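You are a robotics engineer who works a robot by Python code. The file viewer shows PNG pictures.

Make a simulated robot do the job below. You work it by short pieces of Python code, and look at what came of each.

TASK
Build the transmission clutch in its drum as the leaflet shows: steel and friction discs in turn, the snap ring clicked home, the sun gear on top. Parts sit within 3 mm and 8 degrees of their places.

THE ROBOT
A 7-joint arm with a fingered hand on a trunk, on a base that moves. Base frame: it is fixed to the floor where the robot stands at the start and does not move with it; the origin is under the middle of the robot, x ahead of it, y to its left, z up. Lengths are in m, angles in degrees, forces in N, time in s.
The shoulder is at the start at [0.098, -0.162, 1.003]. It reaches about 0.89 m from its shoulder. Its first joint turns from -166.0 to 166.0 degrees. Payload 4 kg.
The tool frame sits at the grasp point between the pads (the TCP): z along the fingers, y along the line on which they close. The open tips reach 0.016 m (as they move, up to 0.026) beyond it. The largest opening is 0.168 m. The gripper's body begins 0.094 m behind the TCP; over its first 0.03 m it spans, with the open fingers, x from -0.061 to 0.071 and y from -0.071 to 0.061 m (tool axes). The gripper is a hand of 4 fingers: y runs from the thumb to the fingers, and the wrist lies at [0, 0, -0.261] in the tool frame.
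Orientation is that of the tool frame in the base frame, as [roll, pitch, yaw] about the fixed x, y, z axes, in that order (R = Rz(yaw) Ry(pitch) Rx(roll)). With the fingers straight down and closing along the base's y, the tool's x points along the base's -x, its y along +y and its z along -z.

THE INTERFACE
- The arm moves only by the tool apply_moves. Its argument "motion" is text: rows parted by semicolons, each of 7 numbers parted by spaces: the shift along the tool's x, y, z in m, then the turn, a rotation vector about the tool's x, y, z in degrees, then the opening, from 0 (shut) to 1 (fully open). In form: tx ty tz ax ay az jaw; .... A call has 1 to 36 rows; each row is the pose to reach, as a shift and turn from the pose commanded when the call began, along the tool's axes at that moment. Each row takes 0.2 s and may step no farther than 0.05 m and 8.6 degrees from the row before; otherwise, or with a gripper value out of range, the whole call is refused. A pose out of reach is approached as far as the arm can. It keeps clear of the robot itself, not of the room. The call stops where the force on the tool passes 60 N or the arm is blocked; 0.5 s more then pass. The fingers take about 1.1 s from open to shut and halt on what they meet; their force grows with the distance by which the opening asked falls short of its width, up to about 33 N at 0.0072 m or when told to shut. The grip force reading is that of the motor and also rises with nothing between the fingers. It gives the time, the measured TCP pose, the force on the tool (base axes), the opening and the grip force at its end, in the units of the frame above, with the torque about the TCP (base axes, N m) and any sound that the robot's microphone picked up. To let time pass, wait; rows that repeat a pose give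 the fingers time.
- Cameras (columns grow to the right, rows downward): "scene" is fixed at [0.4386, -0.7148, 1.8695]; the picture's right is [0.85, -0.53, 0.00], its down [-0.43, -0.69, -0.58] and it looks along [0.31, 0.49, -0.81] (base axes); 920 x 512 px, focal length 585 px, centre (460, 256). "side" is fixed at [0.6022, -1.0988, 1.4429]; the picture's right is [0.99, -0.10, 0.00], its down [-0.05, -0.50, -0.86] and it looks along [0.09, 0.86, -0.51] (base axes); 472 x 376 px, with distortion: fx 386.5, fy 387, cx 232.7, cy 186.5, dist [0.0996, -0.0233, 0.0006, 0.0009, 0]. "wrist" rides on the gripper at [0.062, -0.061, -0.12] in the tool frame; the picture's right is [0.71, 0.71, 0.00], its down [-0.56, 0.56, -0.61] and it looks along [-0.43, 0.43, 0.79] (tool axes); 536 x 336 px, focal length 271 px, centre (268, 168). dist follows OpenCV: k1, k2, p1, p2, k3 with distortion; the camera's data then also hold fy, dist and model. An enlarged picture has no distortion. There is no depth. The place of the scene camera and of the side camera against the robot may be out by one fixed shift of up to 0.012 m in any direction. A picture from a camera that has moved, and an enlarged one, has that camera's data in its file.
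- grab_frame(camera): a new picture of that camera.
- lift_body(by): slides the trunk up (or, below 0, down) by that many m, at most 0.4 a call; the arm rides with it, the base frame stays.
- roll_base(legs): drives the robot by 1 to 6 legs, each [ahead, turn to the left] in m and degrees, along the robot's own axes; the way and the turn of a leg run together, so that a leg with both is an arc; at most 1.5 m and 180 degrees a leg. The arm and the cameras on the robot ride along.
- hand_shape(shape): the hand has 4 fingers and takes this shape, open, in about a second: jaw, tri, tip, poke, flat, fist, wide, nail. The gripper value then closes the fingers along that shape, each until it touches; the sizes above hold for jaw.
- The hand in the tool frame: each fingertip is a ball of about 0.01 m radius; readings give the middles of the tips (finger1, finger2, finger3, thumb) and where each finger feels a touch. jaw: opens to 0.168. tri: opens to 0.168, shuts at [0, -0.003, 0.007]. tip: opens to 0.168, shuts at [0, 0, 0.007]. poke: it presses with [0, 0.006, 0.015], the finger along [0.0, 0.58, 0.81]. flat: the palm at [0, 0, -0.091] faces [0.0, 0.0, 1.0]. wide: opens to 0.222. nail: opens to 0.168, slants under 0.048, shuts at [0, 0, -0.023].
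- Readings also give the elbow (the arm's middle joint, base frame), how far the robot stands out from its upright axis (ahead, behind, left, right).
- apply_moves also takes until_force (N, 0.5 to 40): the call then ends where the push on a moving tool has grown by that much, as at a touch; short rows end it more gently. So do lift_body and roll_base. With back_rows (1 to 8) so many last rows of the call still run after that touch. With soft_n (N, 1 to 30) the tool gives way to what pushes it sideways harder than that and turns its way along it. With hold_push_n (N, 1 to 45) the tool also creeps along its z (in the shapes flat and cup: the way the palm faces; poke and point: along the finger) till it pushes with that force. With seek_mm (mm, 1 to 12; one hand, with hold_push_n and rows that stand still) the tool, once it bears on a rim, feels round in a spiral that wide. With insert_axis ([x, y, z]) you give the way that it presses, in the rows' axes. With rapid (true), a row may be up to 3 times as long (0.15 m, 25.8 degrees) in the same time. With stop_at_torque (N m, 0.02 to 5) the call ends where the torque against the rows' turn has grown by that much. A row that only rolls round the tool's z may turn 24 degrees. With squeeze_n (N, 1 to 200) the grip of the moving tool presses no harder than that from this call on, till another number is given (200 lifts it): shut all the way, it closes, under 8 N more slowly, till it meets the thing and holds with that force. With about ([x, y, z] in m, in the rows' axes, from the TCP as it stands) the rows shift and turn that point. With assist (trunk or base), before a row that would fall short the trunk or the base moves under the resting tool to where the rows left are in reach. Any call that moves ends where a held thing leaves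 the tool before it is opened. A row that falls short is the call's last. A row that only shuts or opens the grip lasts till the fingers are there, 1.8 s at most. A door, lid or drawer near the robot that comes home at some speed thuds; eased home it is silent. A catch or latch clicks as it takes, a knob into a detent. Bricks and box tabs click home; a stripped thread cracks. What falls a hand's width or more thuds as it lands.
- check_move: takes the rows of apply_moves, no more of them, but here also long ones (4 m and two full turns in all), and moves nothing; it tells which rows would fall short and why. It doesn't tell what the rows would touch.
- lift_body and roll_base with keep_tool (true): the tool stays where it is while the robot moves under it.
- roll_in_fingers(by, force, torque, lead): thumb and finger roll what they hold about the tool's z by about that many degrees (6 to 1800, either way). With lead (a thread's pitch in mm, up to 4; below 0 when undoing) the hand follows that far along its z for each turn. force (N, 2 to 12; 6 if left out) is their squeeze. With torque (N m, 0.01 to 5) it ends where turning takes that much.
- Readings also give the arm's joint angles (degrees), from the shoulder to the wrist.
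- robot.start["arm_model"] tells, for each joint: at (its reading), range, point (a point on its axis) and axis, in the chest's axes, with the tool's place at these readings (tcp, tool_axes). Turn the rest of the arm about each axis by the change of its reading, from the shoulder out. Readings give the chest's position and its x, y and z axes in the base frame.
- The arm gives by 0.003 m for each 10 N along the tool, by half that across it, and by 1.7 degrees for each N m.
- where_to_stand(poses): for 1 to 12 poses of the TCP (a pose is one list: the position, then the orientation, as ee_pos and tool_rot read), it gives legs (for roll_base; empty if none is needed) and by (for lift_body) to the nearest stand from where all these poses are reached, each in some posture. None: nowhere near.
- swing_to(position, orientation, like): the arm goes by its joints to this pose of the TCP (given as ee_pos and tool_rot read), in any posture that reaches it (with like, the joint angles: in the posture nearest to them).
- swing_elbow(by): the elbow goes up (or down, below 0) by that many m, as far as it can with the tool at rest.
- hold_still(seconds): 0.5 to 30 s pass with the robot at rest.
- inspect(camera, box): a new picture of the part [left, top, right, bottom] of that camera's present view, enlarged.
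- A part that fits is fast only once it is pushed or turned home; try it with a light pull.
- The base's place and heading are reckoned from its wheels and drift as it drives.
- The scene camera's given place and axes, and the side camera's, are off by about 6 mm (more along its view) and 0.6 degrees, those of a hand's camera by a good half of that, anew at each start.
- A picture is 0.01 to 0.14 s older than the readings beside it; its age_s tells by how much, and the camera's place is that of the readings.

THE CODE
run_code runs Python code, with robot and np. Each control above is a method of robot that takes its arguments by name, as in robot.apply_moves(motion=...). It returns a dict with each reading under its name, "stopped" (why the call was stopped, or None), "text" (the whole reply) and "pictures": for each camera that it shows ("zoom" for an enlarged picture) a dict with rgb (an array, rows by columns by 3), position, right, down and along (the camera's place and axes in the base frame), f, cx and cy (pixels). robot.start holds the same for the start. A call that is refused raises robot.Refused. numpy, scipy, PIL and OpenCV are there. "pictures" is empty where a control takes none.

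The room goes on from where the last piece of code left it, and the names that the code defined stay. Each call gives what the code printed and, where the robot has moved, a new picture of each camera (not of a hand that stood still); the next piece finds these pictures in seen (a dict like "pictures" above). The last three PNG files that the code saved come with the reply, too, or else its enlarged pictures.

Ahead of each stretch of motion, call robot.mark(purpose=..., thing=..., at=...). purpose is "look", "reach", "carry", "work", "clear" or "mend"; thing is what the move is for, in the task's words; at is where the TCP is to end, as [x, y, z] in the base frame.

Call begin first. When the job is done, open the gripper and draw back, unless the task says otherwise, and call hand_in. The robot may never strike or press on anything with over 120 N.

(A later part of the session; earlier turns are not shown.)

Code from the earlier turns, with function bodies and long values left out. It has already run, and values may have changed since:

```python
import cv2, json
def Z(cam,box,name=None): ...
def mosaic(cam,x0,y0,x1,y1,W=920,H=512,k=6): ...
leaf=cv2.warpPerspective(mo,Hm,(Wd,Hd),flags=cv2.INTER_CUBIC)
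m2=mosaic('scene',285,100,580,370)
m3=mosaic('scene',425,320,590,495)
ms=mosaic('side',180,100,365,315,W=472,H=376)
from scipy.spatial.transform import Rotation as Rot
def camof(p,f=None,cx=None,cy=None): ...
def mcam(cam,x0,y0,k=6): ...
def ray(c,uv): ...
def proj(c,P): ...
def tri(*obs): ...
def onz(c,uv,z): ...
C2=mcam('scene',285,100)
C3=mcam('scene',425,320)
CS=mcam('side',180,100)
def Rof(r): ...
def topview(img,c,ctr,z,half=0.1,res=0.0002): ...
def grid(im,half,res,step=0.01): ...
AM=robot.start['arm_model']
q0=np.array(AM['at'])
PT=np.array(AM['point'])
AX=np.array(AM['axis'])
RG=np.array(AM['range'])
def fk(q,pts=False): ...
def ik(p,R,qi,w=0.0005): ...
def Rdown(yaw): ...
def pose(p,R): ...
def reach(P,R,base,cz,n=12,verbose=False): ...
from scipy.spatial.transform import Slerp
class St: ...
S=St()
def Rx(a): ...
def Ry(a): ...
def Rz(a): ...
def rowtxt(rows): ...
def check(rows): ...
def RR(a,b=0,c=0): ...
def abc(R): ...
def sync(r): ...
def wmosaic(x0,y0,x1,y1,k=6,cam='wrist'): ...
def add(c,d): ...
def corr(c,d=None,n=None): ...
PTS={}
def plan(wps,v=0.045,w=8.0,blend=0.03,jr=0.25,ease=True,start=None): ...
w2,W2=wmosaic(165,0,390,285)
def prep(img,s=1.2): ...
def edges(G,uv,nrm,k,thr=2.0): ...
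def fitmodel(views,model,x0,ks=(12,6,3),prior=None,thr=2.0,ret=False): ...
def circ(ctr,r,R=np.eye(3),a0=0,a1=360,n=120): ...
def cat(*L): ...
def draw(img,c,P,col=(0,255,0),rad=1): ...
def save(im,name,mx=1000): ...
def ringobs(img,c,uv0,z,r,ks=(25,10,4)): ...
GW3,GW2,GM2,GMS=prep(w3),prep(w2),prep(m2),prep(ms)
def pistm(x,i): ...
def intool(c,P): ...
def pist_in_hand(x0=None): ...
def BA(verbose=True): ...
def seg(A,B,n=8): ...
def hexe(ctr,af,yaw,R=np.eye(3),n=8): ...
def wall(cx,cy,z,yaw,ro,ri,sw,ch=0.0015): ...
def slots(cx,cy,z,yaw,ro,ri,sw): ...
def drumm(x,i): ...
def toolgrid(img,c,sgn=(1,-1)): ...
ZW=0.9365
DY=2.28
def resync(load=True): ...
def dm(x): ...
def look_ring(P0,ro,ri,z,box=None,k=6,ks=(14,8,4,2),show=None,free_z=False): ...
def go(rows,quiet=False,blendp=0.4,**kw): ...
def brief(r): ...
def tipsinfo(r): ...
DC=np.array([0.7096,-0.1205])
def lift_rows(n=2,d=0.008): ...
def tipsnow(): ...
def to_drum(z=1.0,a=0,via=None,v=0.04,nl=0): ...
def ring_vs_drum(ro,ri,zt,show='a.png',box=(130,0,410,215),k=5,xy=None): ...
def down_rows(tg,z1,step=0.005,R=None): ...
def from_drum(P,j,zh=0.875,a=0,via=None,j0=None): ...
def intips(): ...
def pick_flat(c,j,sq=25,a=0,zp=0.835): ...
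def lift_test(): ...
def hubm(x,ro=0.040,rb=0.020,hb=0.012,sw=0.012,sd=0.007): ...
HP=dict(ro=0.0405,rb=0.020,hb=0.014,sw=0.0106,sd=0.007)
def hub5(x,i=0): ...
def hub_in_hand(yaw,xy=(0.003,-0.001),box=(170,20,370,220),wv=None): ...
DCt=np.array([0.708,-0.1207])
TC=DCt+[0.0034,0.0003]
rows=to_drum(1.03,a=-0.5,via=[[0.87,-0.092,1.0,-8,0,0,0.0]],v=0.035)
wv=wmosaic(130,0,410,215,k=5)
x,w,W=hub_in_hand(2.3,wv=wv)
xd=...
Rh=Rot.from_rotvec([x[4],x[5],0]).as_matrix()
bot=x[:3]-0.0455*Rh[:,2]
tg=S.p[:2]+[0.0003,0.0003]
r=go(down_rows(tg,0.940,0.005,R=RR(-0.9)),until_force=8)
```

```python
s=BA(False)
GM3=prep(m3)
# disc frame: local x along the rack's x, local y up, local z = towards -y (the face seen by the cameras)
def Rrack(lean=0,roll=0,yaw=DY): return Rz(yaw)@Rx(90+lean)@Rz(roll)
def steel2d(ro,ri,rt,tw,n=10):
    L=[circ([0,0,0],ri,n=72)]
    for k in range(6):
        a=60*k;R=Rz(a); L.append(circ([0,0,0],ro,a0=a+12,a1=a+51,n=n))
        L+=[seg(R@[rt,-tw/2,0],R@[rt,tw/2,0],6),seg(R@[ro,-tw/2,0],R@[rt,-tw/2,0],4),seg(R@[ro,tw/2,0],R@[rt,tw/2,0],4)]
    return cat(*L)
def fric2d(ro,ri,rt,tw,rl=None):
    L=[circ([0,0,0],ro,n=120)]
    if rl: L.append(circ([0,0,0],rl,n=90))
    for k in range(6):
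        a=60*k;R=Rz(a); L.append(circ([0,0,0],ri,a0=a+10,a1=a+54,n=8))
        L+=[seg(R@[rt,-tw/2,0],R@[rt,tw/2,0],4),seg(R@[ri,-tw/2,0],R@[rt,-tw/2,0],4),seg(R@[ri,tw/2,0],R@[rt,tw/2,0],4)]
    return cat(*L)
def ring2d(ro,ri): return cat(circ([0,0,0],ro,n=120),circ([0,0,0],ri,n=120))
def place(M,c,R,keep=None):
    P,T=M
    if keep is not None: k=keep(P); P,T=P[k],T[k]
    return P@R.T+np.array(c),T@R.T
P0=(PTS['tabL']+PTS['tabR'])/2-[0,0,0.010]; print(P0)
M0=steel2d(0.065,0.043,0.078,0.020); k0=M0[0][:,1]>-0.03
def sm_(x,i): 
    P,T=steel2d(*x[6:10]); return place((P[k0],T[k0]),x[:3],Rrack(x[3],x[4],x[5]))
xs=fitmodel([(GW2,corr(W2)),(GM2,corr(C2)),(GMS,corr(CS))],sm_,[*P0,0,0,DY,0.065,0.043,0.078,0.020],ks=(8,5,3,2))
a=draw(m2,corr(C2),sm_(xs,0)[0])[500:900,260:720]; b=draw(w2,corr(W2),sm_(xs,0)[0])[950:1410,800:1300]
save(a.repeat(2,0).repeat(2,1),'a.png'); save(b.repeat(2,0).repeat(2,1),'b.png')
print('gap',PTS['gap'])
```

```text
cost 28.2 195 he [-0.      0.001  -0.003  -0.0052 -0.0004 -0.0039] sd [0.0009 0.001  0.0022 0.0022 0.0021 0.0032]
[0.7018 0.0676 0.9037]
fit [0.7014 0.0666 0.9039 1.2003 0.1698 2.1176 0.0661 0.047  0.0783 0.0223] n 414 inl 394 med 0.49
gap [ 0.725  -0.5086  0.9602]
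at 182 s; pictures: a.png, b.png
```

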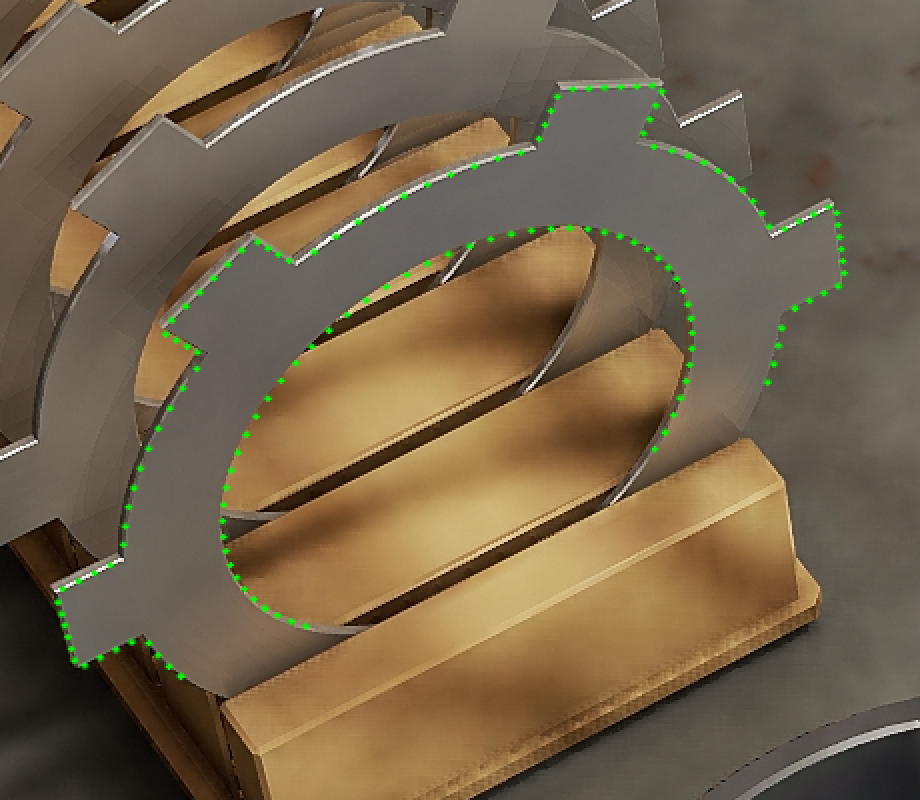

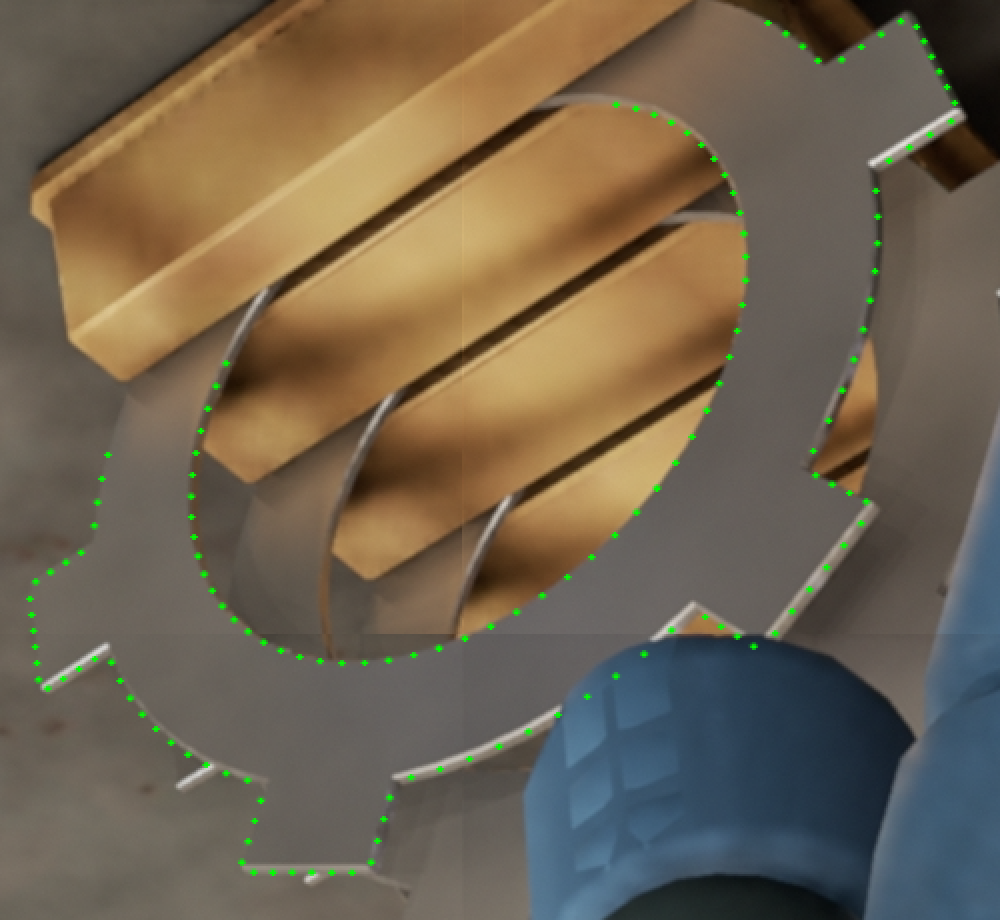

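```python
ey=Rz(DY)@np.array([0,1,0]); ex=Rz(DY)@np.array([1,0,0])
G0=PTS['gap']; c_snap=np.array([G0[0],G0[1],0.8205+0.008+0.066]); print(c_snap)
V3=[(GM3,corr(C3)),(GMS,corr(CS))]
def rm(x,i): return place(ring2d(x[5],x[6]),x[:3],Rrack(x[3],0,x[4]),keep=None if 0 else (lambda P:np.arctan2(P[:,1],abs(P[:,0]))>-0.35))
xsn=fitmodel(V3,rm,[*(c_snap-0.002*ey),0,DY,0.066,0.060],ks=(8,5,3,2))
xbl=fitmodel(V3,rm,[*(xsn[:3]+0.0335*ey),0,DY,0.066,0.052],ks=(10,6,3,2))
M0=fric2d(0.065,0.042,0.036,0.008,0.048); kf=np.arctan2(M0[0][:,1],abs(M0[0][:,0]))>-0.3
def fm(x,i):
    P,T=fric2d(*x[6:11]); return place((P[kf],T[kf]),x[:3],Rrack(x[3],x[4],x[5]))
xf=fitmodel(V3,fm,[*(xbl[:3]+0.0335*ey),0,0,DY,0.065,0.042,0.036,0.008,0.048],ks=(10,6,3,2))
im=draw(draw(draw(m3,corr(C3),rm(xsn,0)[0]),corr(C3),rm(xbl,0)[0],(255,0,0)),corr(C3),fm(xf,0)[0],(0,255,255))
save(im[370:930,320:900].repeat(2,0).repeat(2,1),'a.png',1200)
im=draw(draw(draw(ms,corr(CS),rm(xsn,0)[0]),corr(CS),rm(xbl,0)[0],(255,0,0)),corr(CS),fm(xf,0)[0],(0,255,255))
save(im[700:1100,220:680].repeat(2,0).repeat(2,1),'b.png',1200)
```

```text
[ 0.725  -0.5086  0.8945]
fit [ 0.7248 -0.5098  0.896  -0.2059  2.3356  0.0662  0.0589] n 273 inl 252 med 0.48
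fit [ 0.7237 -0.4763  0.8936 -1.3453  1.6473  0.0654  0.0494] n 207 inl 187 med 0.41
fit [ 0.7225 -0.4449  0.8942 -0.439  -0.534   2.3045  0.0649  0.0416  0.035   0.0079  0.047 ] n 330 inl 302 med 0.46
at 182 s; pictures: a.png, b.png
```

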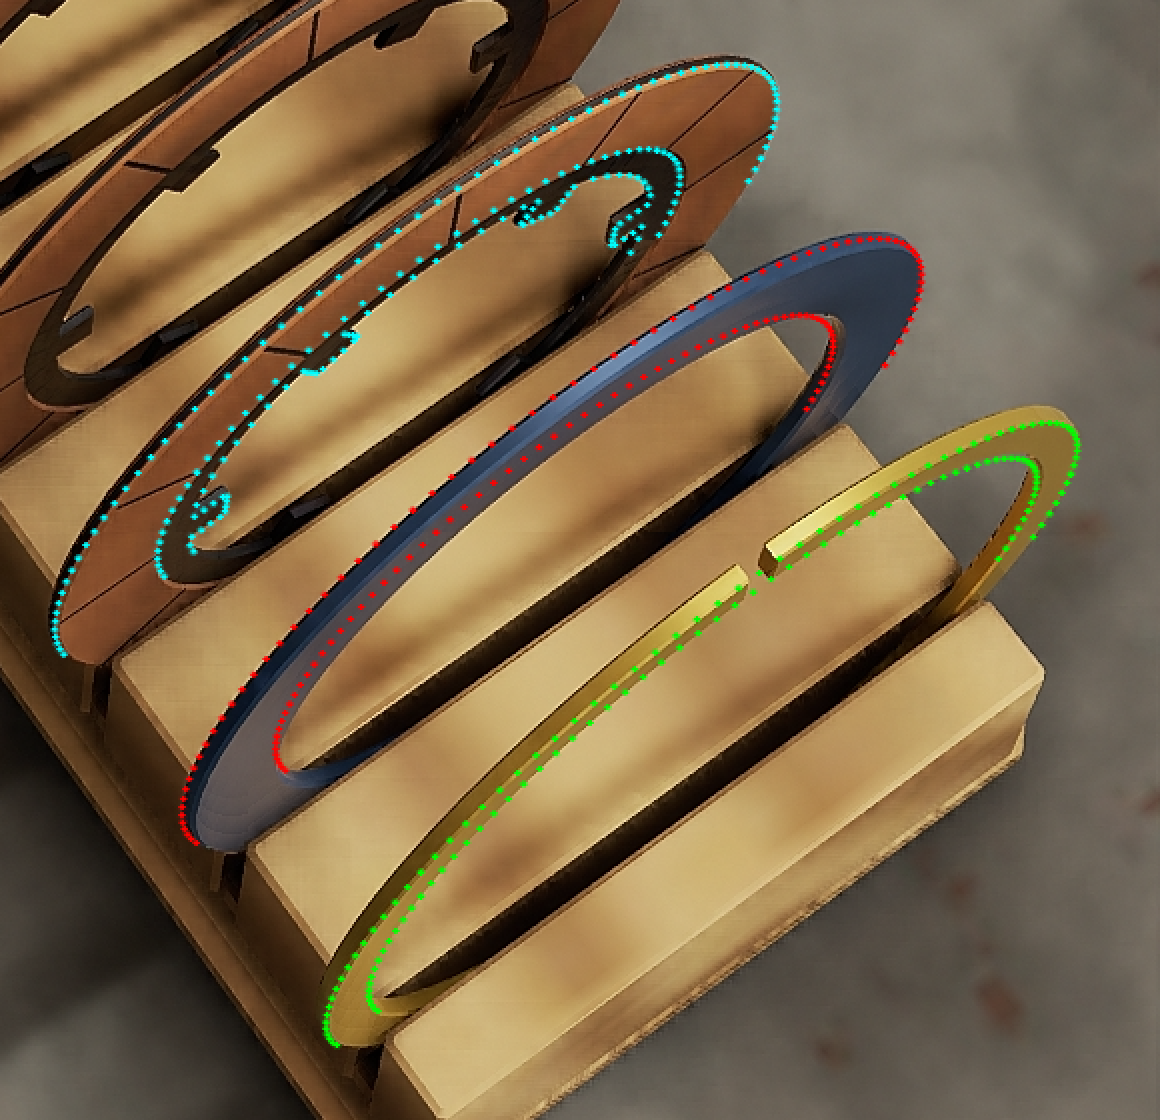

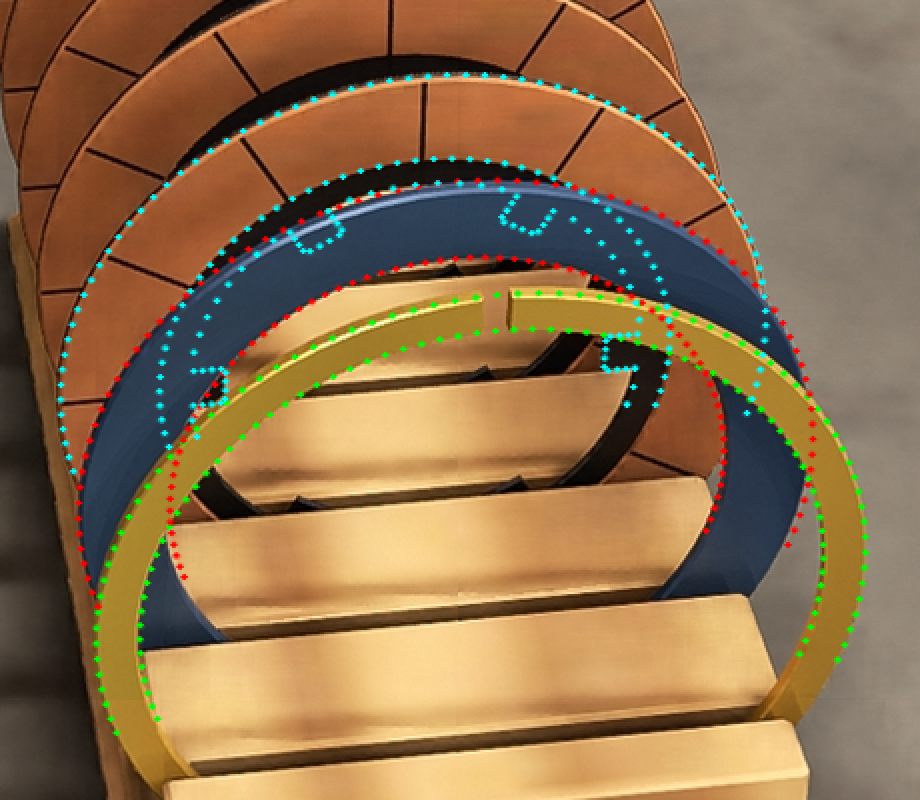

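```python
def up(im,k): return cv2.resize(im,None,fx=k,fy=k,interpolation=cv2.INTER_CUBIC)
def gam(im,g=0.6): return (255*(im/255.)**g).astype(np.uint8)
a=up(gam(leaf[585:850,110:425]),3); b=up(gam(leaf[980:1245,2045:2360]),3)
save(np.hstack([a,b]),'a.png',1600)
save(up(gam(m3[470:810,400:800],0.7),3),'b.png',1100)
save(up(gam(m2[250:560,70:480],0.5),3),'c.png',1000)
```

```text
at 182 s; pictures: a.png, b.png, c.png
```

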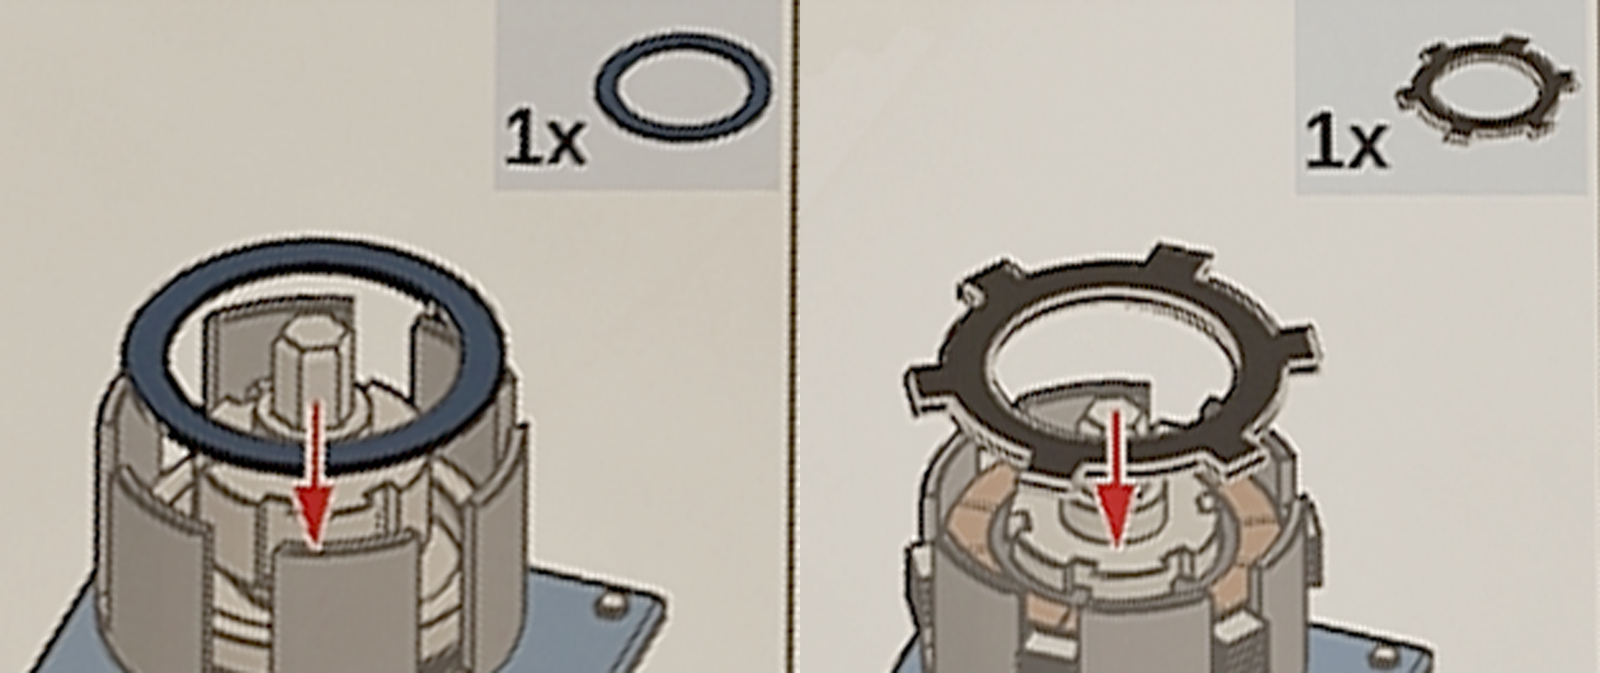

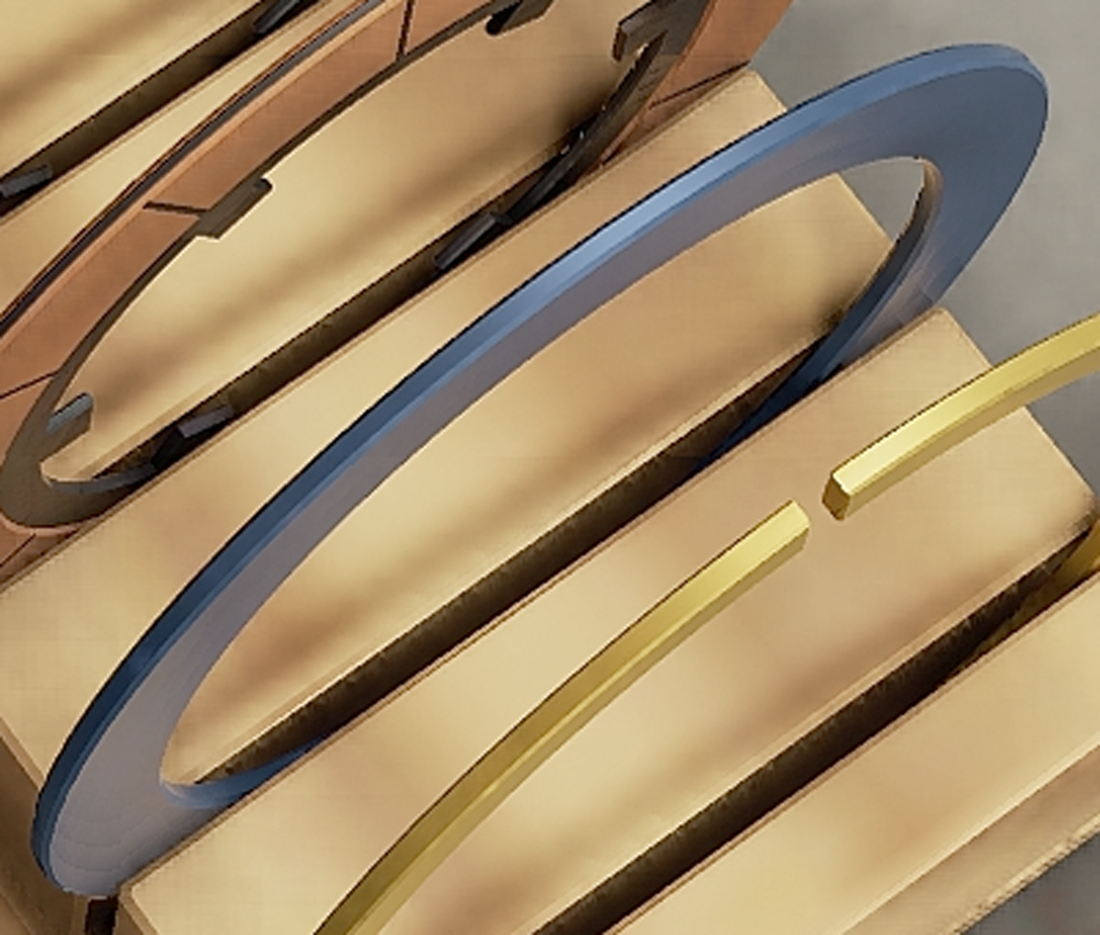

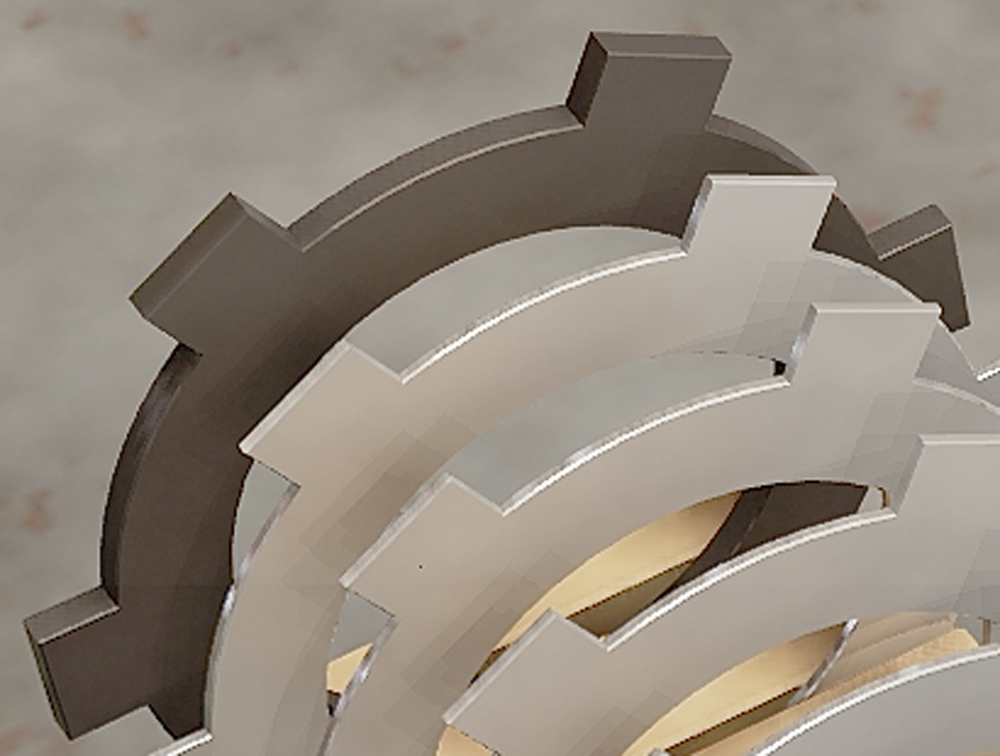

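```python
AXn=AX/np.linalg.norm(AX,axis=1)[:,None]
def rodr(a,t):
    K=np.array([[0,-a[2],a[1]],[a[2],0,-a[0]],[-a[1],a[0],0]]); return np.eye(3)+np.sin(t)*K+(1-np.cos(t))*K@K
TA=np.array(AM['tool_axes']).T; TP=np.array(AM['tcp'])
def fkJ(q):
    R=np.eye(3);t=np.zeros(3);L=[];A=[]
    for i in range(7):
        L.append(R@PT[i]+t);A.append(R@AXn[i]);Ri=rodr(AXn[i],np.radians(q[i]-q0[i]));t=t+R@(PT[i]-Ri@PT[i]);R=R@Ri
    p=R@TP+t;L=np.array(L);A=np.array(A)
    return p,R@TA,np.vstack([np.cross(A,p-L).T,A.T]),L
LIM=RG.copy(); LIM[0]=[-115,115]; LIM[3]=[20,147]
MID=LIM.mean(1);HALF=(LIM[:,1]-LIM[:,0])/2
def ik2(p,R,q,it=80,ns=1.0):
    q=np.array(q,float)
    for k in range(it):
        a,b,J,L=fkJ(q); e=np.r_[p-a,0.3*Rot.from_matrix(R@b.T).as_rotvec()]; J=J*np.array([1,1,1,.3,.3,.3])[:,None]
        Jp=J.T@np.linalg.inv(J@J.T+1e-4*np.eye(6)); u=(q-MID)/HALF
        dq=Jp@e+ns*(np.eye(7)-Jp@J)@(-0.3*u**5 if k<it-8 else 0*u)
        dq=np.degrees(dq); dq*=min(1,15/max(abs(dq).max(),1e-9)); q=np.clip(q+dq,LIM[:,0],LIM[:,1])
    a,b,J,L=fkJ(q); err=np.linalg.norm(p-a)+0.3*np.linalg.norm(Rot.from_matrix(R@b.T).as_rotvec())
    return q,err,(HALF-abs(q-MID)).min()
def tochest(P,R,base,cz=1.083):
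    Rb=Rz(base[2]); return Rb.T@(np.array(P)-[base[0],base[1],cz]),Rb.T@R
def drumpose(a,th,z):
    R=RR(a,-(90-th)); return np.array([*DCt,z])-0.058*R[:,2],R
keys={'s1':((0.701,0.067,0.96),RR(DY)),'s6':((0.695,0.23,1.05),RR(DY)),'sn':((0.725,-0.51,1.05),RR(DY)),'f1':((0.717,-0.315,0.95),RR(DY))}
res=[]
for bx in (0.12,0.17,0.22):
  for by in (-0.2,-0.14,-0.08):
    for hd in (-30,0,30):
        base=(bx-0.06*np.cos(np.radians(hd))+0.06,by-0.06*np.sin(np.radians(hd)),hd); row=[]
        for k,(P,R) in keys.items():
            q,e,m=ik2(*tochest(P,R,base),[0,0,30,90,0,60,-60],it=40); row.append(m if e<0.002 else -e*1000)
        out=[]
        for a in (62.28,122.28):
            best=(-99,None)
            for qi in ([-80,60,0,130,0,0,-90],[80,-60,0,130,0,0,-90]):
                q,e,m=ik2(*tochest(*drumpose(a,12,0.945),base),qi,it=50)
                m=m if e<0.002 else -e*1000
                if m>best[0]: best=(m,q)
            out.append(best)
        print(np.round(base,2),np.round(row,0),'| 62:',round(out[0][0]),None if out[0][1] is None else out[0][1].round(0),'| 122:',round(out[1][0]),None if out[1][1] is None else out[1][1].round(0))
```

```text
[  0.13  -0.17 -30.  ] [ 48. -22.  25.  48.] | 62: 8 [-26. -91.  45. 136.  76.  23. -83.] | 122: -12 [  36. -104.   42.  147.   67.  -84. -112.]
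[ 0.12 -0.2   0.  ] [ 49. -23.  26.  46.] | 62: 10 [ -94.   66.   45.  132.   74.  -33. -101.] | 122: -14 [  66. -104.   42.  147.   67.  -84. -112.]
[ 0.13 -0.23 30.  ] [ 49. -24.  27.  46.] | 62: 15 [ -73.   77.   46.  125.   69.  -33. -110.] | 122: -99 None
[  0.13  -0.11 -30.  ] [51. 25. 17. 52.] | 62: 8 [ -10. -104.   45.  139.   76.   20.  -81.] | 122: -99 None
[ 0.12 -0.14  0.  ] [51. 25. 17. 51.] | 62: 14 [ -94.   79.   44.  133.   70.  -45. -106.] | 122: -99 None
[ 0.13 -0.17 30.  ] [50. 25. 17. 50.] | 62: 18 [ -71.   87.   44.  129.   65.  -44. -113.] | 122: -99 None
[  0.13  -0.05 -30.  ] [  47.   30. -286.   50.] | 62: 6 [   7. -114.   45.  141.   76.   14.  -81.] | 122: -99 None
[ 0.12 -0.08  0.  ] [  45.   31. -287.   51.] | 62: 11 [ -88.   87.   42.  136.   63.  -58. -114.] | 122: -99 None
[ 0.13 -0.11 30.  ] [  44.   31. -286.   51.] | 62: 13 [ -61.   91.   41.  134.   59.  -57. -119.] | 122: -99 None
[  0.18  -0.17 -30.  ] [47. 25. 32. 35.] | 62: 7 [ -26. -103.   44.  140.   73.   34.  -77.] | 122: -16 [  52. -122.   39.  147.   59.  -81. -119.]
[ 0.17 -0.2   0.  ] [45. 25. 32. 33.] | 62: 7 [   4. -103.   44.  140.   73.   34.  -77.] | 122: -20 [  82. -122.   39.  147.   58.  -81. -121.]
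[ 0.18 -0.23 30.  ] [44. 25. 33. 33.] | 62: 11 [ -83.   83.   46.  130.   73.  -30. -103.] | 122: -38 [ 110. -119.   36.  147.   51.  -81. -128.]
[  0.18  -0.11 -30.  ] [40. 31. 27. 39.] | 62: 4 [ -10. -117.   43.  143.   72.   32.  -75.] | 122: -99 None
[ 0.17 -0.14  0.  ] [38. 31. 28. 38.] | 62: 8 [-105.   87.   45.  138.   76.  -44.  -97.] | 122: -99 None
[ 0.18 -0.17 30.  ] [37. 32. 28. 37.] | 62: 13 [ -83.   95.   44.  132.   71.  -42. -106.] | 122: -99 None
[  0.18  -0.05 -30.  ] [34. 35. 19. 46.] | 62: 2 [   8. -128.   44.  145.   72.   25.  -74.] | 122: -99 None
[ 0.17 -0.08  0.  ] [32. 35. 19. 44.] | 62: 8 [-102.   99.   43.  139.   70.  -58. -106.] | 122: -99 None
[ 0.18 -0.11 30.  ] [32. 35. 19. 43.] | 62: 11 [ -76.  103.   42.  136.   65.  -57. -112.] | 122: -99 None
[  0.23  -0.17 -30.  ] [36. 30. 36. 24.] | 62: 4 [ -28. -113.   42.  143.   67.   46.  -70.] | 122: -99 None
[ 0.22 -0.2   0.  ] [34. 31. 36. 22.] | 62: 4 [   2. -113.   42.  143.   67.   46.  -70.] | 122: -47 [  96. -135.   35.  147.   46.  -81. -133.]
[ 0.23 -0.23 30.  ] [33. 31. 36. 21.] | 62: 7 [-93.  87.  46. 135.  77. -26. -95.] | 122: -99 None
[  0.23  -0.11 -30.  ] [29. 35. 32. 28.] | 62: 1 [ -12. -128.   41.  146.   66.   44.  -67.] | 122: -99 None
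[ 0.22 -0.14  0.  ] [27. 35. 33. 26.] | 62: 1 [  18. -128.   41.  146.   66.   44.  -67.] | 122: -99 None
[ 0.23 -0.17 30.  ] [26. 35. 33. 25.] | 62: 7 [-95. 101.  45. 137.  77. -38. -96.] | 122: -99 None
[  0.23  -0.05 -30.  ] [24. 37. 26. 34.] | 62: -42 [   4. -135.   41.  147.   65.   38.  -65.] | 122: -99 None
[ 0.22 -0.08  0.  ] [22. 38. 27. 32.] | 62: -8 [-115.  108.   47.  142.   82.  -55.  -91.] | 122: -99 None
[ 0.23 -0.11 30.  ] [21. 38. 28. 31.] | 62: 8 [ -92.  114.   45.  139.   74.  -53. -101.] | 122: -99 None
at 182 s; pictures: none, as the robot has not moved
```

```python
def rackpose(c,ang=30,rg=0.058):
    R=RR(DY,0,-ang); return np.array(c)-rg*R[:,2],R
keys={'s1':rackpose((0.7014,0.067,0.904)),'s6':rackpose((0.695,0.23,0.904)),'s6up':rackpose((0.695,0.23,0.97)),'sn':rackpose((0.725,-0.508,0.896)),'snup':rackpose((0.725,-0.508,0.96)),'f1':rackpose((0.717,-0.315,0.894))}
for bx in (-0.02,0.03,0.08,0.13):
  for by in (-0.2,-0.14,-0.08):
    for hd in (0,):
        base=(bx,by,hd); row=[]
        for k,(P,R) in keys.items():
            q,e,m=ik2(*tochest(P,R,base),[0,0,30,90,0,60,-60],it=40); row.append(m if e<0.002 else -e*1000)
        out=[]
        for qi in ([-60,60,20,130,0,0,-90],[60,-60,20,130,0,0,-90]):
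            q,e,m=ik2(*tochest(*drumpose(92.28,12,0.93),base),qi,it=60); out.append((round(m if e<0.002 else -e*1000),q.round(0)))
        print(np.round(base,2),np.round(row,0),out)
```

```text
[-0.02 -0.2   0.  ] [49. 44. 32. 62. 56. 38.] [(4, array([ -34.,   24.,   44.,  143.,   62.,  -81., -116.])), (16, array([  44.,  -95.,   49.,  123.,   68.,  -38., -110.]))]
[-0.02 -0.14  0.  ] [42. 60. 52. 49. 40. 43.] [(1, array([ -22.,   18.,   45.,  146.,   64.,  -89., -115.])), (19, array([  53.,  -94.,   47.,  126.,   65.,  -46., -114.]))]
[-0.02 -0.08  0.  ] [ 36.  54.  60.  25. -18.  50.] [(-18, array([  -3.,    2.,   44.,  147.,   61.,  -91., -119.])), (17, array([  56.,  -87.,   45.,  130.,   59.,  -57., -119.]))]
[ 0.03 -0.2   0.  ] [37. 55. 49. 50. 56. 25.] [(1, array([ -51.,   49.,   46.,  146.,   68.,  -90., -112.])), (11, array([  52., -110.,   49.,  127.,   73.,  -32., -102.]))]
[ 0.03 -0.14  0.  ] [29. 53. 55. 57. 54. 30.] [(-7, array([ -39.,   48.,   48.,  147.,   72., -101., -110.])), (14, array([  64., -112.,   48.,  128.,   70.,  -42., -106.]))]
[ 0.03 -0.08  0.  ] [24. 42. 49. 49. 38. 37.] [(-24, array([ -24.,   41.,   49.,  147.,   74., -109., -111.])), (17, array([  71., -108.,   47.,  130.,   65.,  -53., -112.]))]
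[ 0.08 -0.2   0.  ] [26. 54. 49. 38. 44. 15.] [(0, array([ -66.,   70.,   48.,  147.,   72.,  -97., -110.])), (6, array([  55., -123.,   50.,  133.,   78.,  -24.,  -92.]))]
[ 0.08 -0.14  0.  ] [19. 42. 49. 49. 54. 19.] [(-4, array([ -54.,   72.,   50.,  147.,   77., -110., -108.])), (8, array([  72., -127.,   49.,  132.,   76.,  -37.,  -97.]))]
[ 0.08 -0.08  0.  ] [14. 31. 38. 53. 48. 26.] [(-526, array([ -13.,   32.,   17.,  147.,   46., -115., -139.])), (10, array([  84., -125.,   48.,  132.,   71.,  -50., -105.]))]
[ 0.13 -0.2   0.  ] [17. 45. 47. 28. 34.  7.] [(0, array([ -81.,   89.,   48.,  147.,   73., -100., -109.])), (1, array([  54., -134.,   50.,  141.,   80.,  -14.,  -81.]))]
[ 0.13 -0.14  0.  ] [10. 32. 39. 39. 45. 10.] [(-502, array([  15.,   33.,  -84.,  147.,  -51.,   11., -172.])), (-33, array([  71., -135.,   51.,  142.,   83.,  -27.,  -81.]))]
[ 0.13 -0.08  0.  ] [ 7. 22. 28. 49. 48. 16.] [(-441, array([  43.,   48.,  -84.,  147.,  -84.,    7., -172.])), (-44, array([  92., -135.,   51.,  138.,   81.,  -47.,  -91.]))]
at 182 s; pictures: none, as the robot has not moved
```

```python
for cz in (1.083,1.0,0.92,0.84):
  for bx in (-0.08,-0.04,0.0,0.04):
        base=(bx,-0.15,0); row=[]
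        for k,(P,R) in keys.items():
            q,e,m=ik2(*tochest(P,R,base,cz),[0,0,30,90,0,60,-60],it=40); row.append(m if e<0.002 else -e*1000)
        out=[]
        for qi in ([-60,60,20,130,0,0,-90],[60,-60,20,130,0,0,-90]):
            q,e,m=ik2(*tochest(*drumpose(92.28,12,0.93),base,cz),qi,it=60); out.append((round(m if e<0.002 else -e*1000),q.round(0).astype(int).tolist()))
        print(cz,np.round(base,2),np.round(row,0),out)
```

```text
1.083 [-0.08 -0.15  0.  ] [ 60.  36.  20.  21. -18.  60.] [(15, [19, -48, 45, 132, 60, -59, -118]), (22, [32, -65, 46, 125, 56, -53, -123])]
1.083 [-0.04 -0.15  0.  ] [48. 52. 43. 44. 33. 47.] [(3, [-16, 7, 44, 144, 61, -82, -117]), (21, [46, -87, 47, 125, 63, -47, -116])]
1.083 [ 0.   -0.15  0.  ] [38. 59. 54. 59. 51. 37.] [(0, [-31, 32, 46, 147, 67, -93, -113]), (16, [56, -102, 48, 126, 68, -43, -110])]
1.083 [ 0.04 -0.15  0.  ] [28. 53. 54. 57. 55. 27.] [(-5, [-45, 53, 48, 147, 73, -101, -110]), (12, [64, -115, 49, 128, 72, -39, -104])]
1.0 [-0.08 -0.15  0.  ] [ 57.  -3. -47. -25. -68.  59.] [(21, [37, -69, 26, 126, 40, -42, -145]), (21, [38, -70, 27, 126, 40, -41, -145])]
1.0 [-0.04 -0.15  0.  ] [ 57.  39. -18.  27. -33.  56.] [(15, [42, -80, 25, 132, 49, -40, -134]), (15, [43, -81, 25, 132, 49, -40, -135])]
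1.0 [ 0.   -0.15  0.  ] [46. 52. 35. 47. 18. 45.] [(12, [49, -95, 25, 135, 57, -37, -126]), (12, [51, -96, 25, 135, 57, -37, -127])]
1.0 [ 0.04 -0.15  0.  ] [37. 52. 42. 53. 42. 35.] [(-418, [5, 87, -84, 147, -84, -3, -172]), (10, [59, -110, 26, 137, 62, -33, -120])]
0.92 [-0.08 -0.15  0.  ] [  40.  -61. -120.  -79. -134.   42.] [(14, [40, -71, 13, 122, 31, -28, -158]), (14, [42, -72, 14, 122, 32, -28, -158])]
0.92 [-0.04 -0.15  0.  ] [  55.  -31.  -85.  -46. -102.   57.] [(18, [43, -80, 9, 129, 38, -28, -152]), (18, [44, -81, 9, 129, 38, -28, -152])]
0.92 [ 0.   -0.15  0.  ] [ 59.  23. -60. -14. -65.  58.] [(12, [48, -91, 6, 135, 46, -26, -145]), (13, [48, -92, 6, 134, 46, -26, -146])]
0.92 [ 0.04 -0.15  0.  ] [ 51.  39. -37.  37. -38.  48.] [(-391, [1, -13, -55, 147, 9, -16, -172]), (9, [54, -105, 5, 138, 53, -23, -140])]
0.84 [-0.08 -0.15  0.  ] [ -42. -130. -658. -145. -695.  -35.] [(5, [36, -64, 1, 118, 26, -14, -167]), (5, [41, -71, 4, 115, 28, -14, -167])]
0.84 [-0.04 -0.15  0.  ] [ -13.  -95. -569. -117. -607.   -4.] [(8, [38, -72, -5, 125, 32, -14, -164]), (8, [43, -78, -2, 122, 33, -14, -164])]
0.84 [ 0.   -0.15  0.  ] [  40.  -72. -125.  -73. -128.   46.] [(12, [40, -81, -10, 132, 40, -12, -160]), (12, [45, -87, -7, 129, 40, -12, -160])]
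0.84 [ 0.04 -0.15  0.  ] [  45.  -50. -106.  -59. -115.   49.] [(-3, [21, -68, -30, 147, 44, -7, -161]), (13, [47, -98, -12, 134, 48, -9, -156])]
at 182 s; pictures: none, as the robot has not moved
```

```python
robot.mark(purpose='clear',thing='hub',at=[float(S.p[0]),float(S.p[1]),1.07])
p=S.p.copy()
r=go([(p,S.R,0.33)]+plan([[p[0],p[1],1.0,0,0,0,0.4],[p[0]-0.02,p[1]-0.02,1.08,0,0,0,0.7]],start=np.r_[p,abc(S.R),0.33]))
wA,WA=wmosaic(130,0,410,260,k=5)
xA=fitmodel([(prep(wA),corr(WA))],lambda x,i:drumm([x[0],x[1],x[2],x[3],0.073,0.067,0.0241,x[2]+0.0372,0.0201],0),[*DC,ZW,DY],ks=(12,8,4,2),thr=3)
robot.mark(purpose='reach',thing='blue cushion ring',at=[0.42,-0.24,1.08])
r=robot.roll_base(legs=[[-0.03,0.0],[-0.173,55.0],[-0.148,-47.0]]); brief(r); print(r['robot x, y, heading'],r['chest position'],r['stopped']); 
dR=Rof(r)@Rof(S.r).T; sync(r)
sm,SM=wmosaic(365,225,465,335,cam='scene'); cc=corr(SM); Gs=prep(sm)
xs=fitmodel([(Gs,cc)],lambda x,i:dm(x),[0.7087,-0.1225,0.9401],ks=(4,2),thr=3)
xq=fitmodel([(Gs,cc)],lambda x,i:hubm([xs[0],xs[1],x[0],x[1]],**HP),[xs[2]+0.004,DY],ks=(6,4,2)); print('boss top above wall top',xq[0]-xs[2])
save(draw(sm,cc,hubm([xs[0],xs[1],xq[0],xq[1]],**HP)[0]),'a.png')
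```

```text
t 184.7 p [0.6907, -0.1395, 1.0805] abc [-0.2 -0.2  0. ] F [0.3, -0.2, 0.6] T [0.01, 0.03, -0.02] w 0.1164 g 0.0 q [41.6, -12.3, -20.9, 117.9, 1.3, 83.0, -118.4]
fit [ 0.7088 -0.122   0.9364  2.2417] n 255 inl 240 med 0.49
t 190.2 p [0.4165, -0.2536, 1.0803] abc [ 7.1 -0.1  0.1] F [0.4, -0.2, 0.0] T [0.0, 0.0, -0.01] w 0.1169 g 0.1 q [41.7, -12.3, -20.9, 117.9, 1.4, 83.0, -118.5]
[0.0023, -0.096, 9.4] [0.0037, -0.0927, 1.0833] None
fit [ 0.7084 -0.1227  0.9401] n 280 inl 270 med 0.43
fit [0.9463 2.5501] n 179 inl 173 med 0.51
boss top above wall top 0.006143237766777276
at 190 s; pictures: scene, wrist, side, a.png
```

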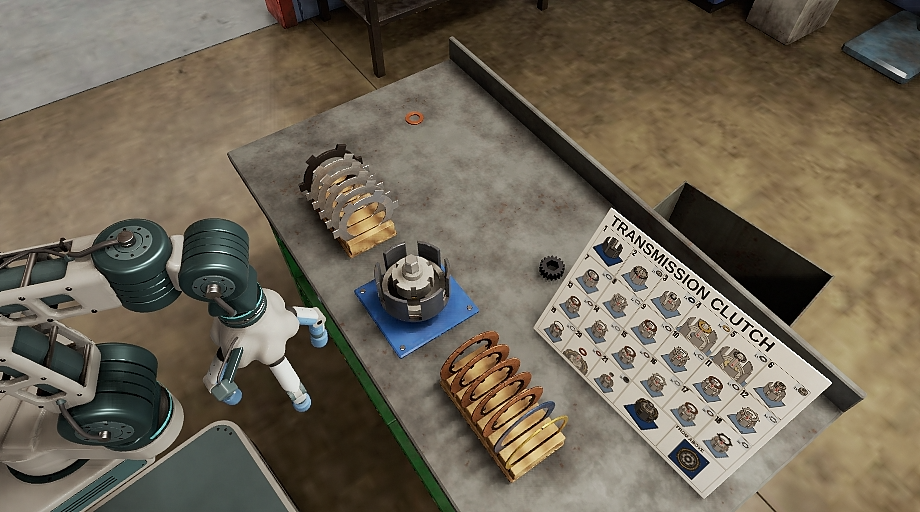

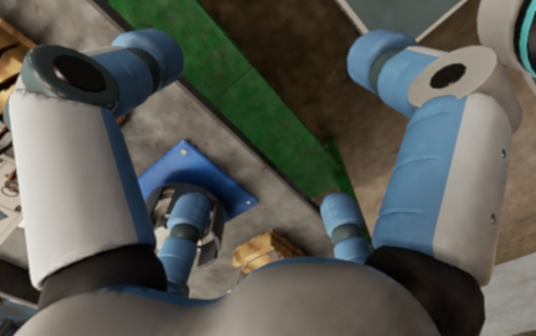

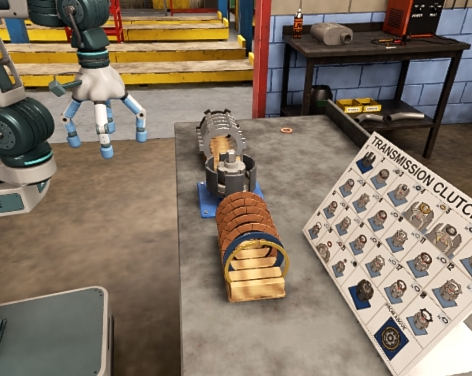

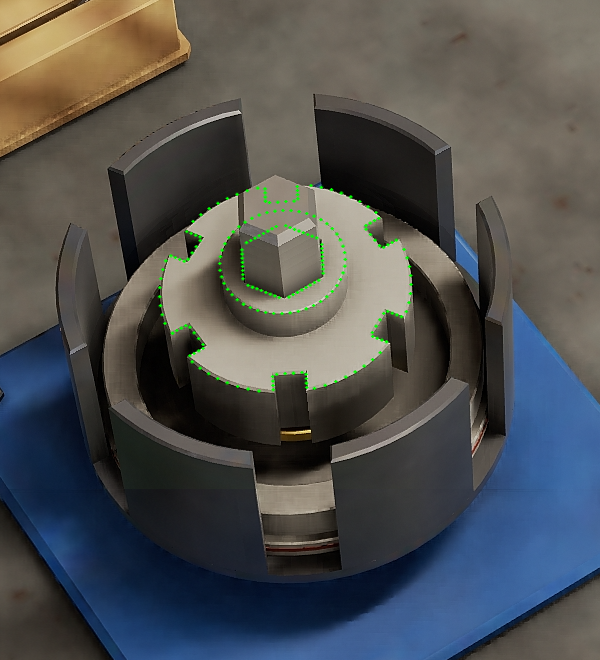

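```python
TW=dict(R=np.eye(3),t=np.zeros(3))
def fix(r):
    if 'ee_pos' in r and 'raw' not in r:
        r['raw']=(np.array(r['ee_pos'],float),Rof(r)); refix(r)
    return r
def refix(r):
    p,R=r['raw']; r['ee_pos']=[round(float(v),4) for v in TW['R']@p+TW['t']]; r['tool_rot']=list(Rot.from_matrix(TW['R']@R).as_euler('xyz',degrees=True))
_am=robot.apply_moves
def AMV(**kw): return fix(_am(**kw))
def go(rows,quiet=False,blendp=0.4,**kw):
    p0=S.p.copy();R_0=S.R.copy()
    r=AMV(motion=rowtxt(rows),**kw); S.r=r
    pm=np.array(r['ee_pos'],float);Rm=Rof(r);F=np.array(r['wrist_force'])
    pe=pm-np.array([0.00015,0.00015,0.0003])*F
    st=r['stopped']
    if st and 'line' in st:
        i=int(st.split('row ')[1].split(':')[0])-1
        A=[p0]+[x[0] for x in rows]; RA=[R_0]+[x[1] for x in rows]; best=None
        for k in range(max(0,i-3),min(i+1,len(rows))):
            d=A[k+1]-A[k];t=np.clip((pm-A[k])@d/(d@d+1e-12),0,1);e=np.linalg.norm(A[k]+t*d-pm)
            if best is None or e<best[0]: best=(e,A[k]+t*d,Slerp([0,1],Rot.from_matrix([RA[k],RA[k+1]]))(t).as_matrix())
        S.p,S.R=best[1].copy(),best[2]; S.j=rows[i][2]
    elif st:
        S.p,S.R=pm,Rm; S.j=rows[int(st.split('row ')[1].split(':')[0])-1][2] if 'row ' in st else rows[-1][2]
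    else:
        S.p,S.R,S.j=np.array(rows[-1][0],float),rows[-1][1],rows[-1][2]
        if any(k in kw for k in ('hold_push_n','seek_mm')):
            n=S.R[:,2]; S.p=S.p+n*((pe-S.p)@n)
        if 'soft_n' in kw or 'seek_mm' in kw: S.p=pe
        elif np.linalg.norm(F)<5:
            S.p=S.p+blendp*(pe-S.p)
            S.R=Rot.from_rotvec(0.3*Rot.from_matrix(Rm@S.R.T).as_rotvec()).as_matrix()@S.R
    S.log.append((S.p.copy(),S.j,{k:v for k,v in r.items() if k!='pictures'}))
    if not quiet: brief(r)
    return r
def brief(r):
    print('t',r['clock'],'p',r['ee_pos'],'abc',abc(Rof(r)).round(1),'F',r['wrist_force'],'T',r['ft_torque'],'w',r['gripper_width'],'g',r['grip_force'],'q',r['joint angles'])
    known=set(robot.start.keys())|{'touch','raw',"joints allow a turn about the tool's z of"}
    ex={k:v for k,v in r.items() if k not in known}
    if ex: print('  extra',ex)
    lines=[l for l in r['text'].split('\n') if l.split(':')[0] not in r and l.strip()]
    if lines: print('  text',lines)
_wm=wmosaic
def wmosaic(*a,**k):
    w,c=_wm(*a,**k)
    if c['cam']=='wrist': c['pos']=TW['R']@c['pos']+TW['t']; c['R']=TW['R']@c['R']
    return w,c
def adjust(dx,dy,dz,dyaw,about):
    """new world = Rz(dyaw)(old-about)+about+d"""
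    Rd=Rz(dyaw); about=np.array([about[0],about[1],0]); td=about-Rd@about+[dx,dy,dz]
    TW['R']=Rd@TW['R']; TW['t']=Rd@TW['t']+td; S.p=Rd@S.p+td; S.R=Rd@S.R; refix(S.r)
def moved(c,x,about):
    Rd=Rz(x[3]); about=np.array([about[0],about[1],0]); o=dict(c); o['pos']=Rd@(c['pos']-about)+about+x[:3]; o['R']=Rd@c['R']; return o
fix(S.r)
wb,WB=wmosaic(130,130,310,285,k=6)
im=draw(wb,corr(WB),np.array([PTS[k] for k in ('b1','b2','rkS','tabL')]),rad=2); save(im,'a.png',1080)
```

```text
at 190 s; pictures: a.png
```

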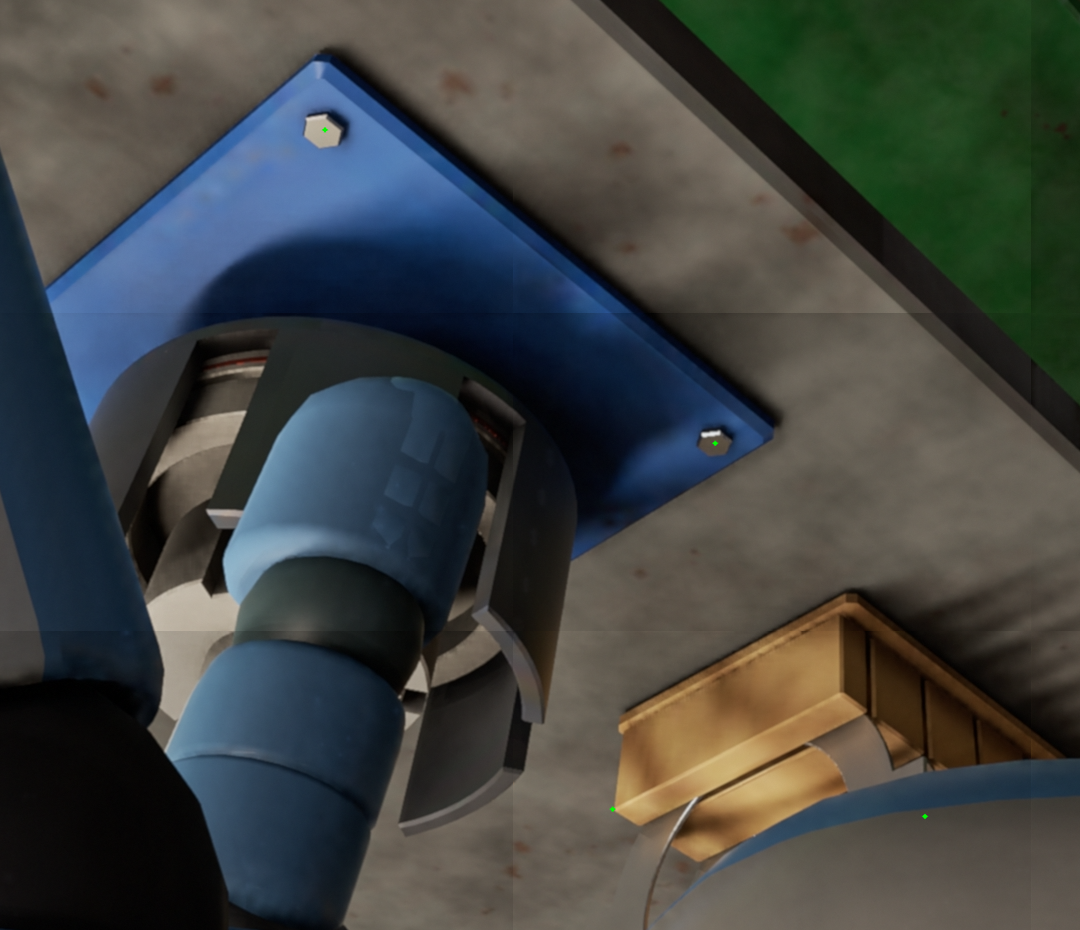

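```python
r=fix(robot.hand_shape(shape='tip')); S.r=r; S.j=1.0
CB_=np.array([0.7237,-0.4758,0.8945])
Rg=RR(DY,0,-30); zg=Rg[:,2]
hov=CB_-(0.0645+0.04)*zg
robot.mark(purpose='reach',thing='blue cushion ring',at=[float(v) for v in hov])
rows=plan([[0.52,-0.37,1.09,DY,0,-15,0.4],[*(hov-0.06*zg),DY,0,-30,0.045],[*hov,DY,0,-30,0.045]],blend=0.05,jr=0.2)
print(len(rows),check(rows+[(CB_-0.06*zg,Rg,0.045)]))
r=go(rows,squeeze_n=200); tipsinfo(r)
w,W=wmosaic(130,0,410,240,k=5); print((tipsnow()-S.p)@S.R)
im=draw(w,corr(W),place(ring2d(0.0645,0.05),CB_-0.0015*ey,Rrack())[0]); im=draw(im,corr(W),rm(xsn,0)[0],(255,0,0)); im=draw(im,corr(W),fm(xf,0)[0],(0,255,255))
save(im,'a.png',1400)
```

```text
11 every row is in reach
fingertips at the last pose, as now bent (base frame): [[0.586, -0.481, 0.895], [0.694, -0.383, 0.941], [0.794, -0.473, 1.015], [0.702, -0.569, 0.941]]
t 193.9 p [0.6721, -0.4774, 0.9857] abc [  2.4  -0.  -29.9] F [0.7, 0.1, 0.5] T [-0.01, 0.04, 0.0] w 0.0127 g 18.5 q [52.9, -0.6, 36.5, 73.4, -29.8, 44.1, -109.7]
  tips [[0.1208, 0.0001, -0.0105], [0.0005, 0.0077, 0.0021], [-0.1221, 0.0009, -0.0112], [-0.0008, -0.0074, 0.003]] touch None
[[ 0.1198  0.0001 -0.01  ]
 [-0.0008  0.0086  0.0019]
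 [-0.1223  0.0006 -0.0112]
 [-0.0007 -0.0064  0.0029]]
at 194 s; pictures: scene, wrist, side, a.png
```

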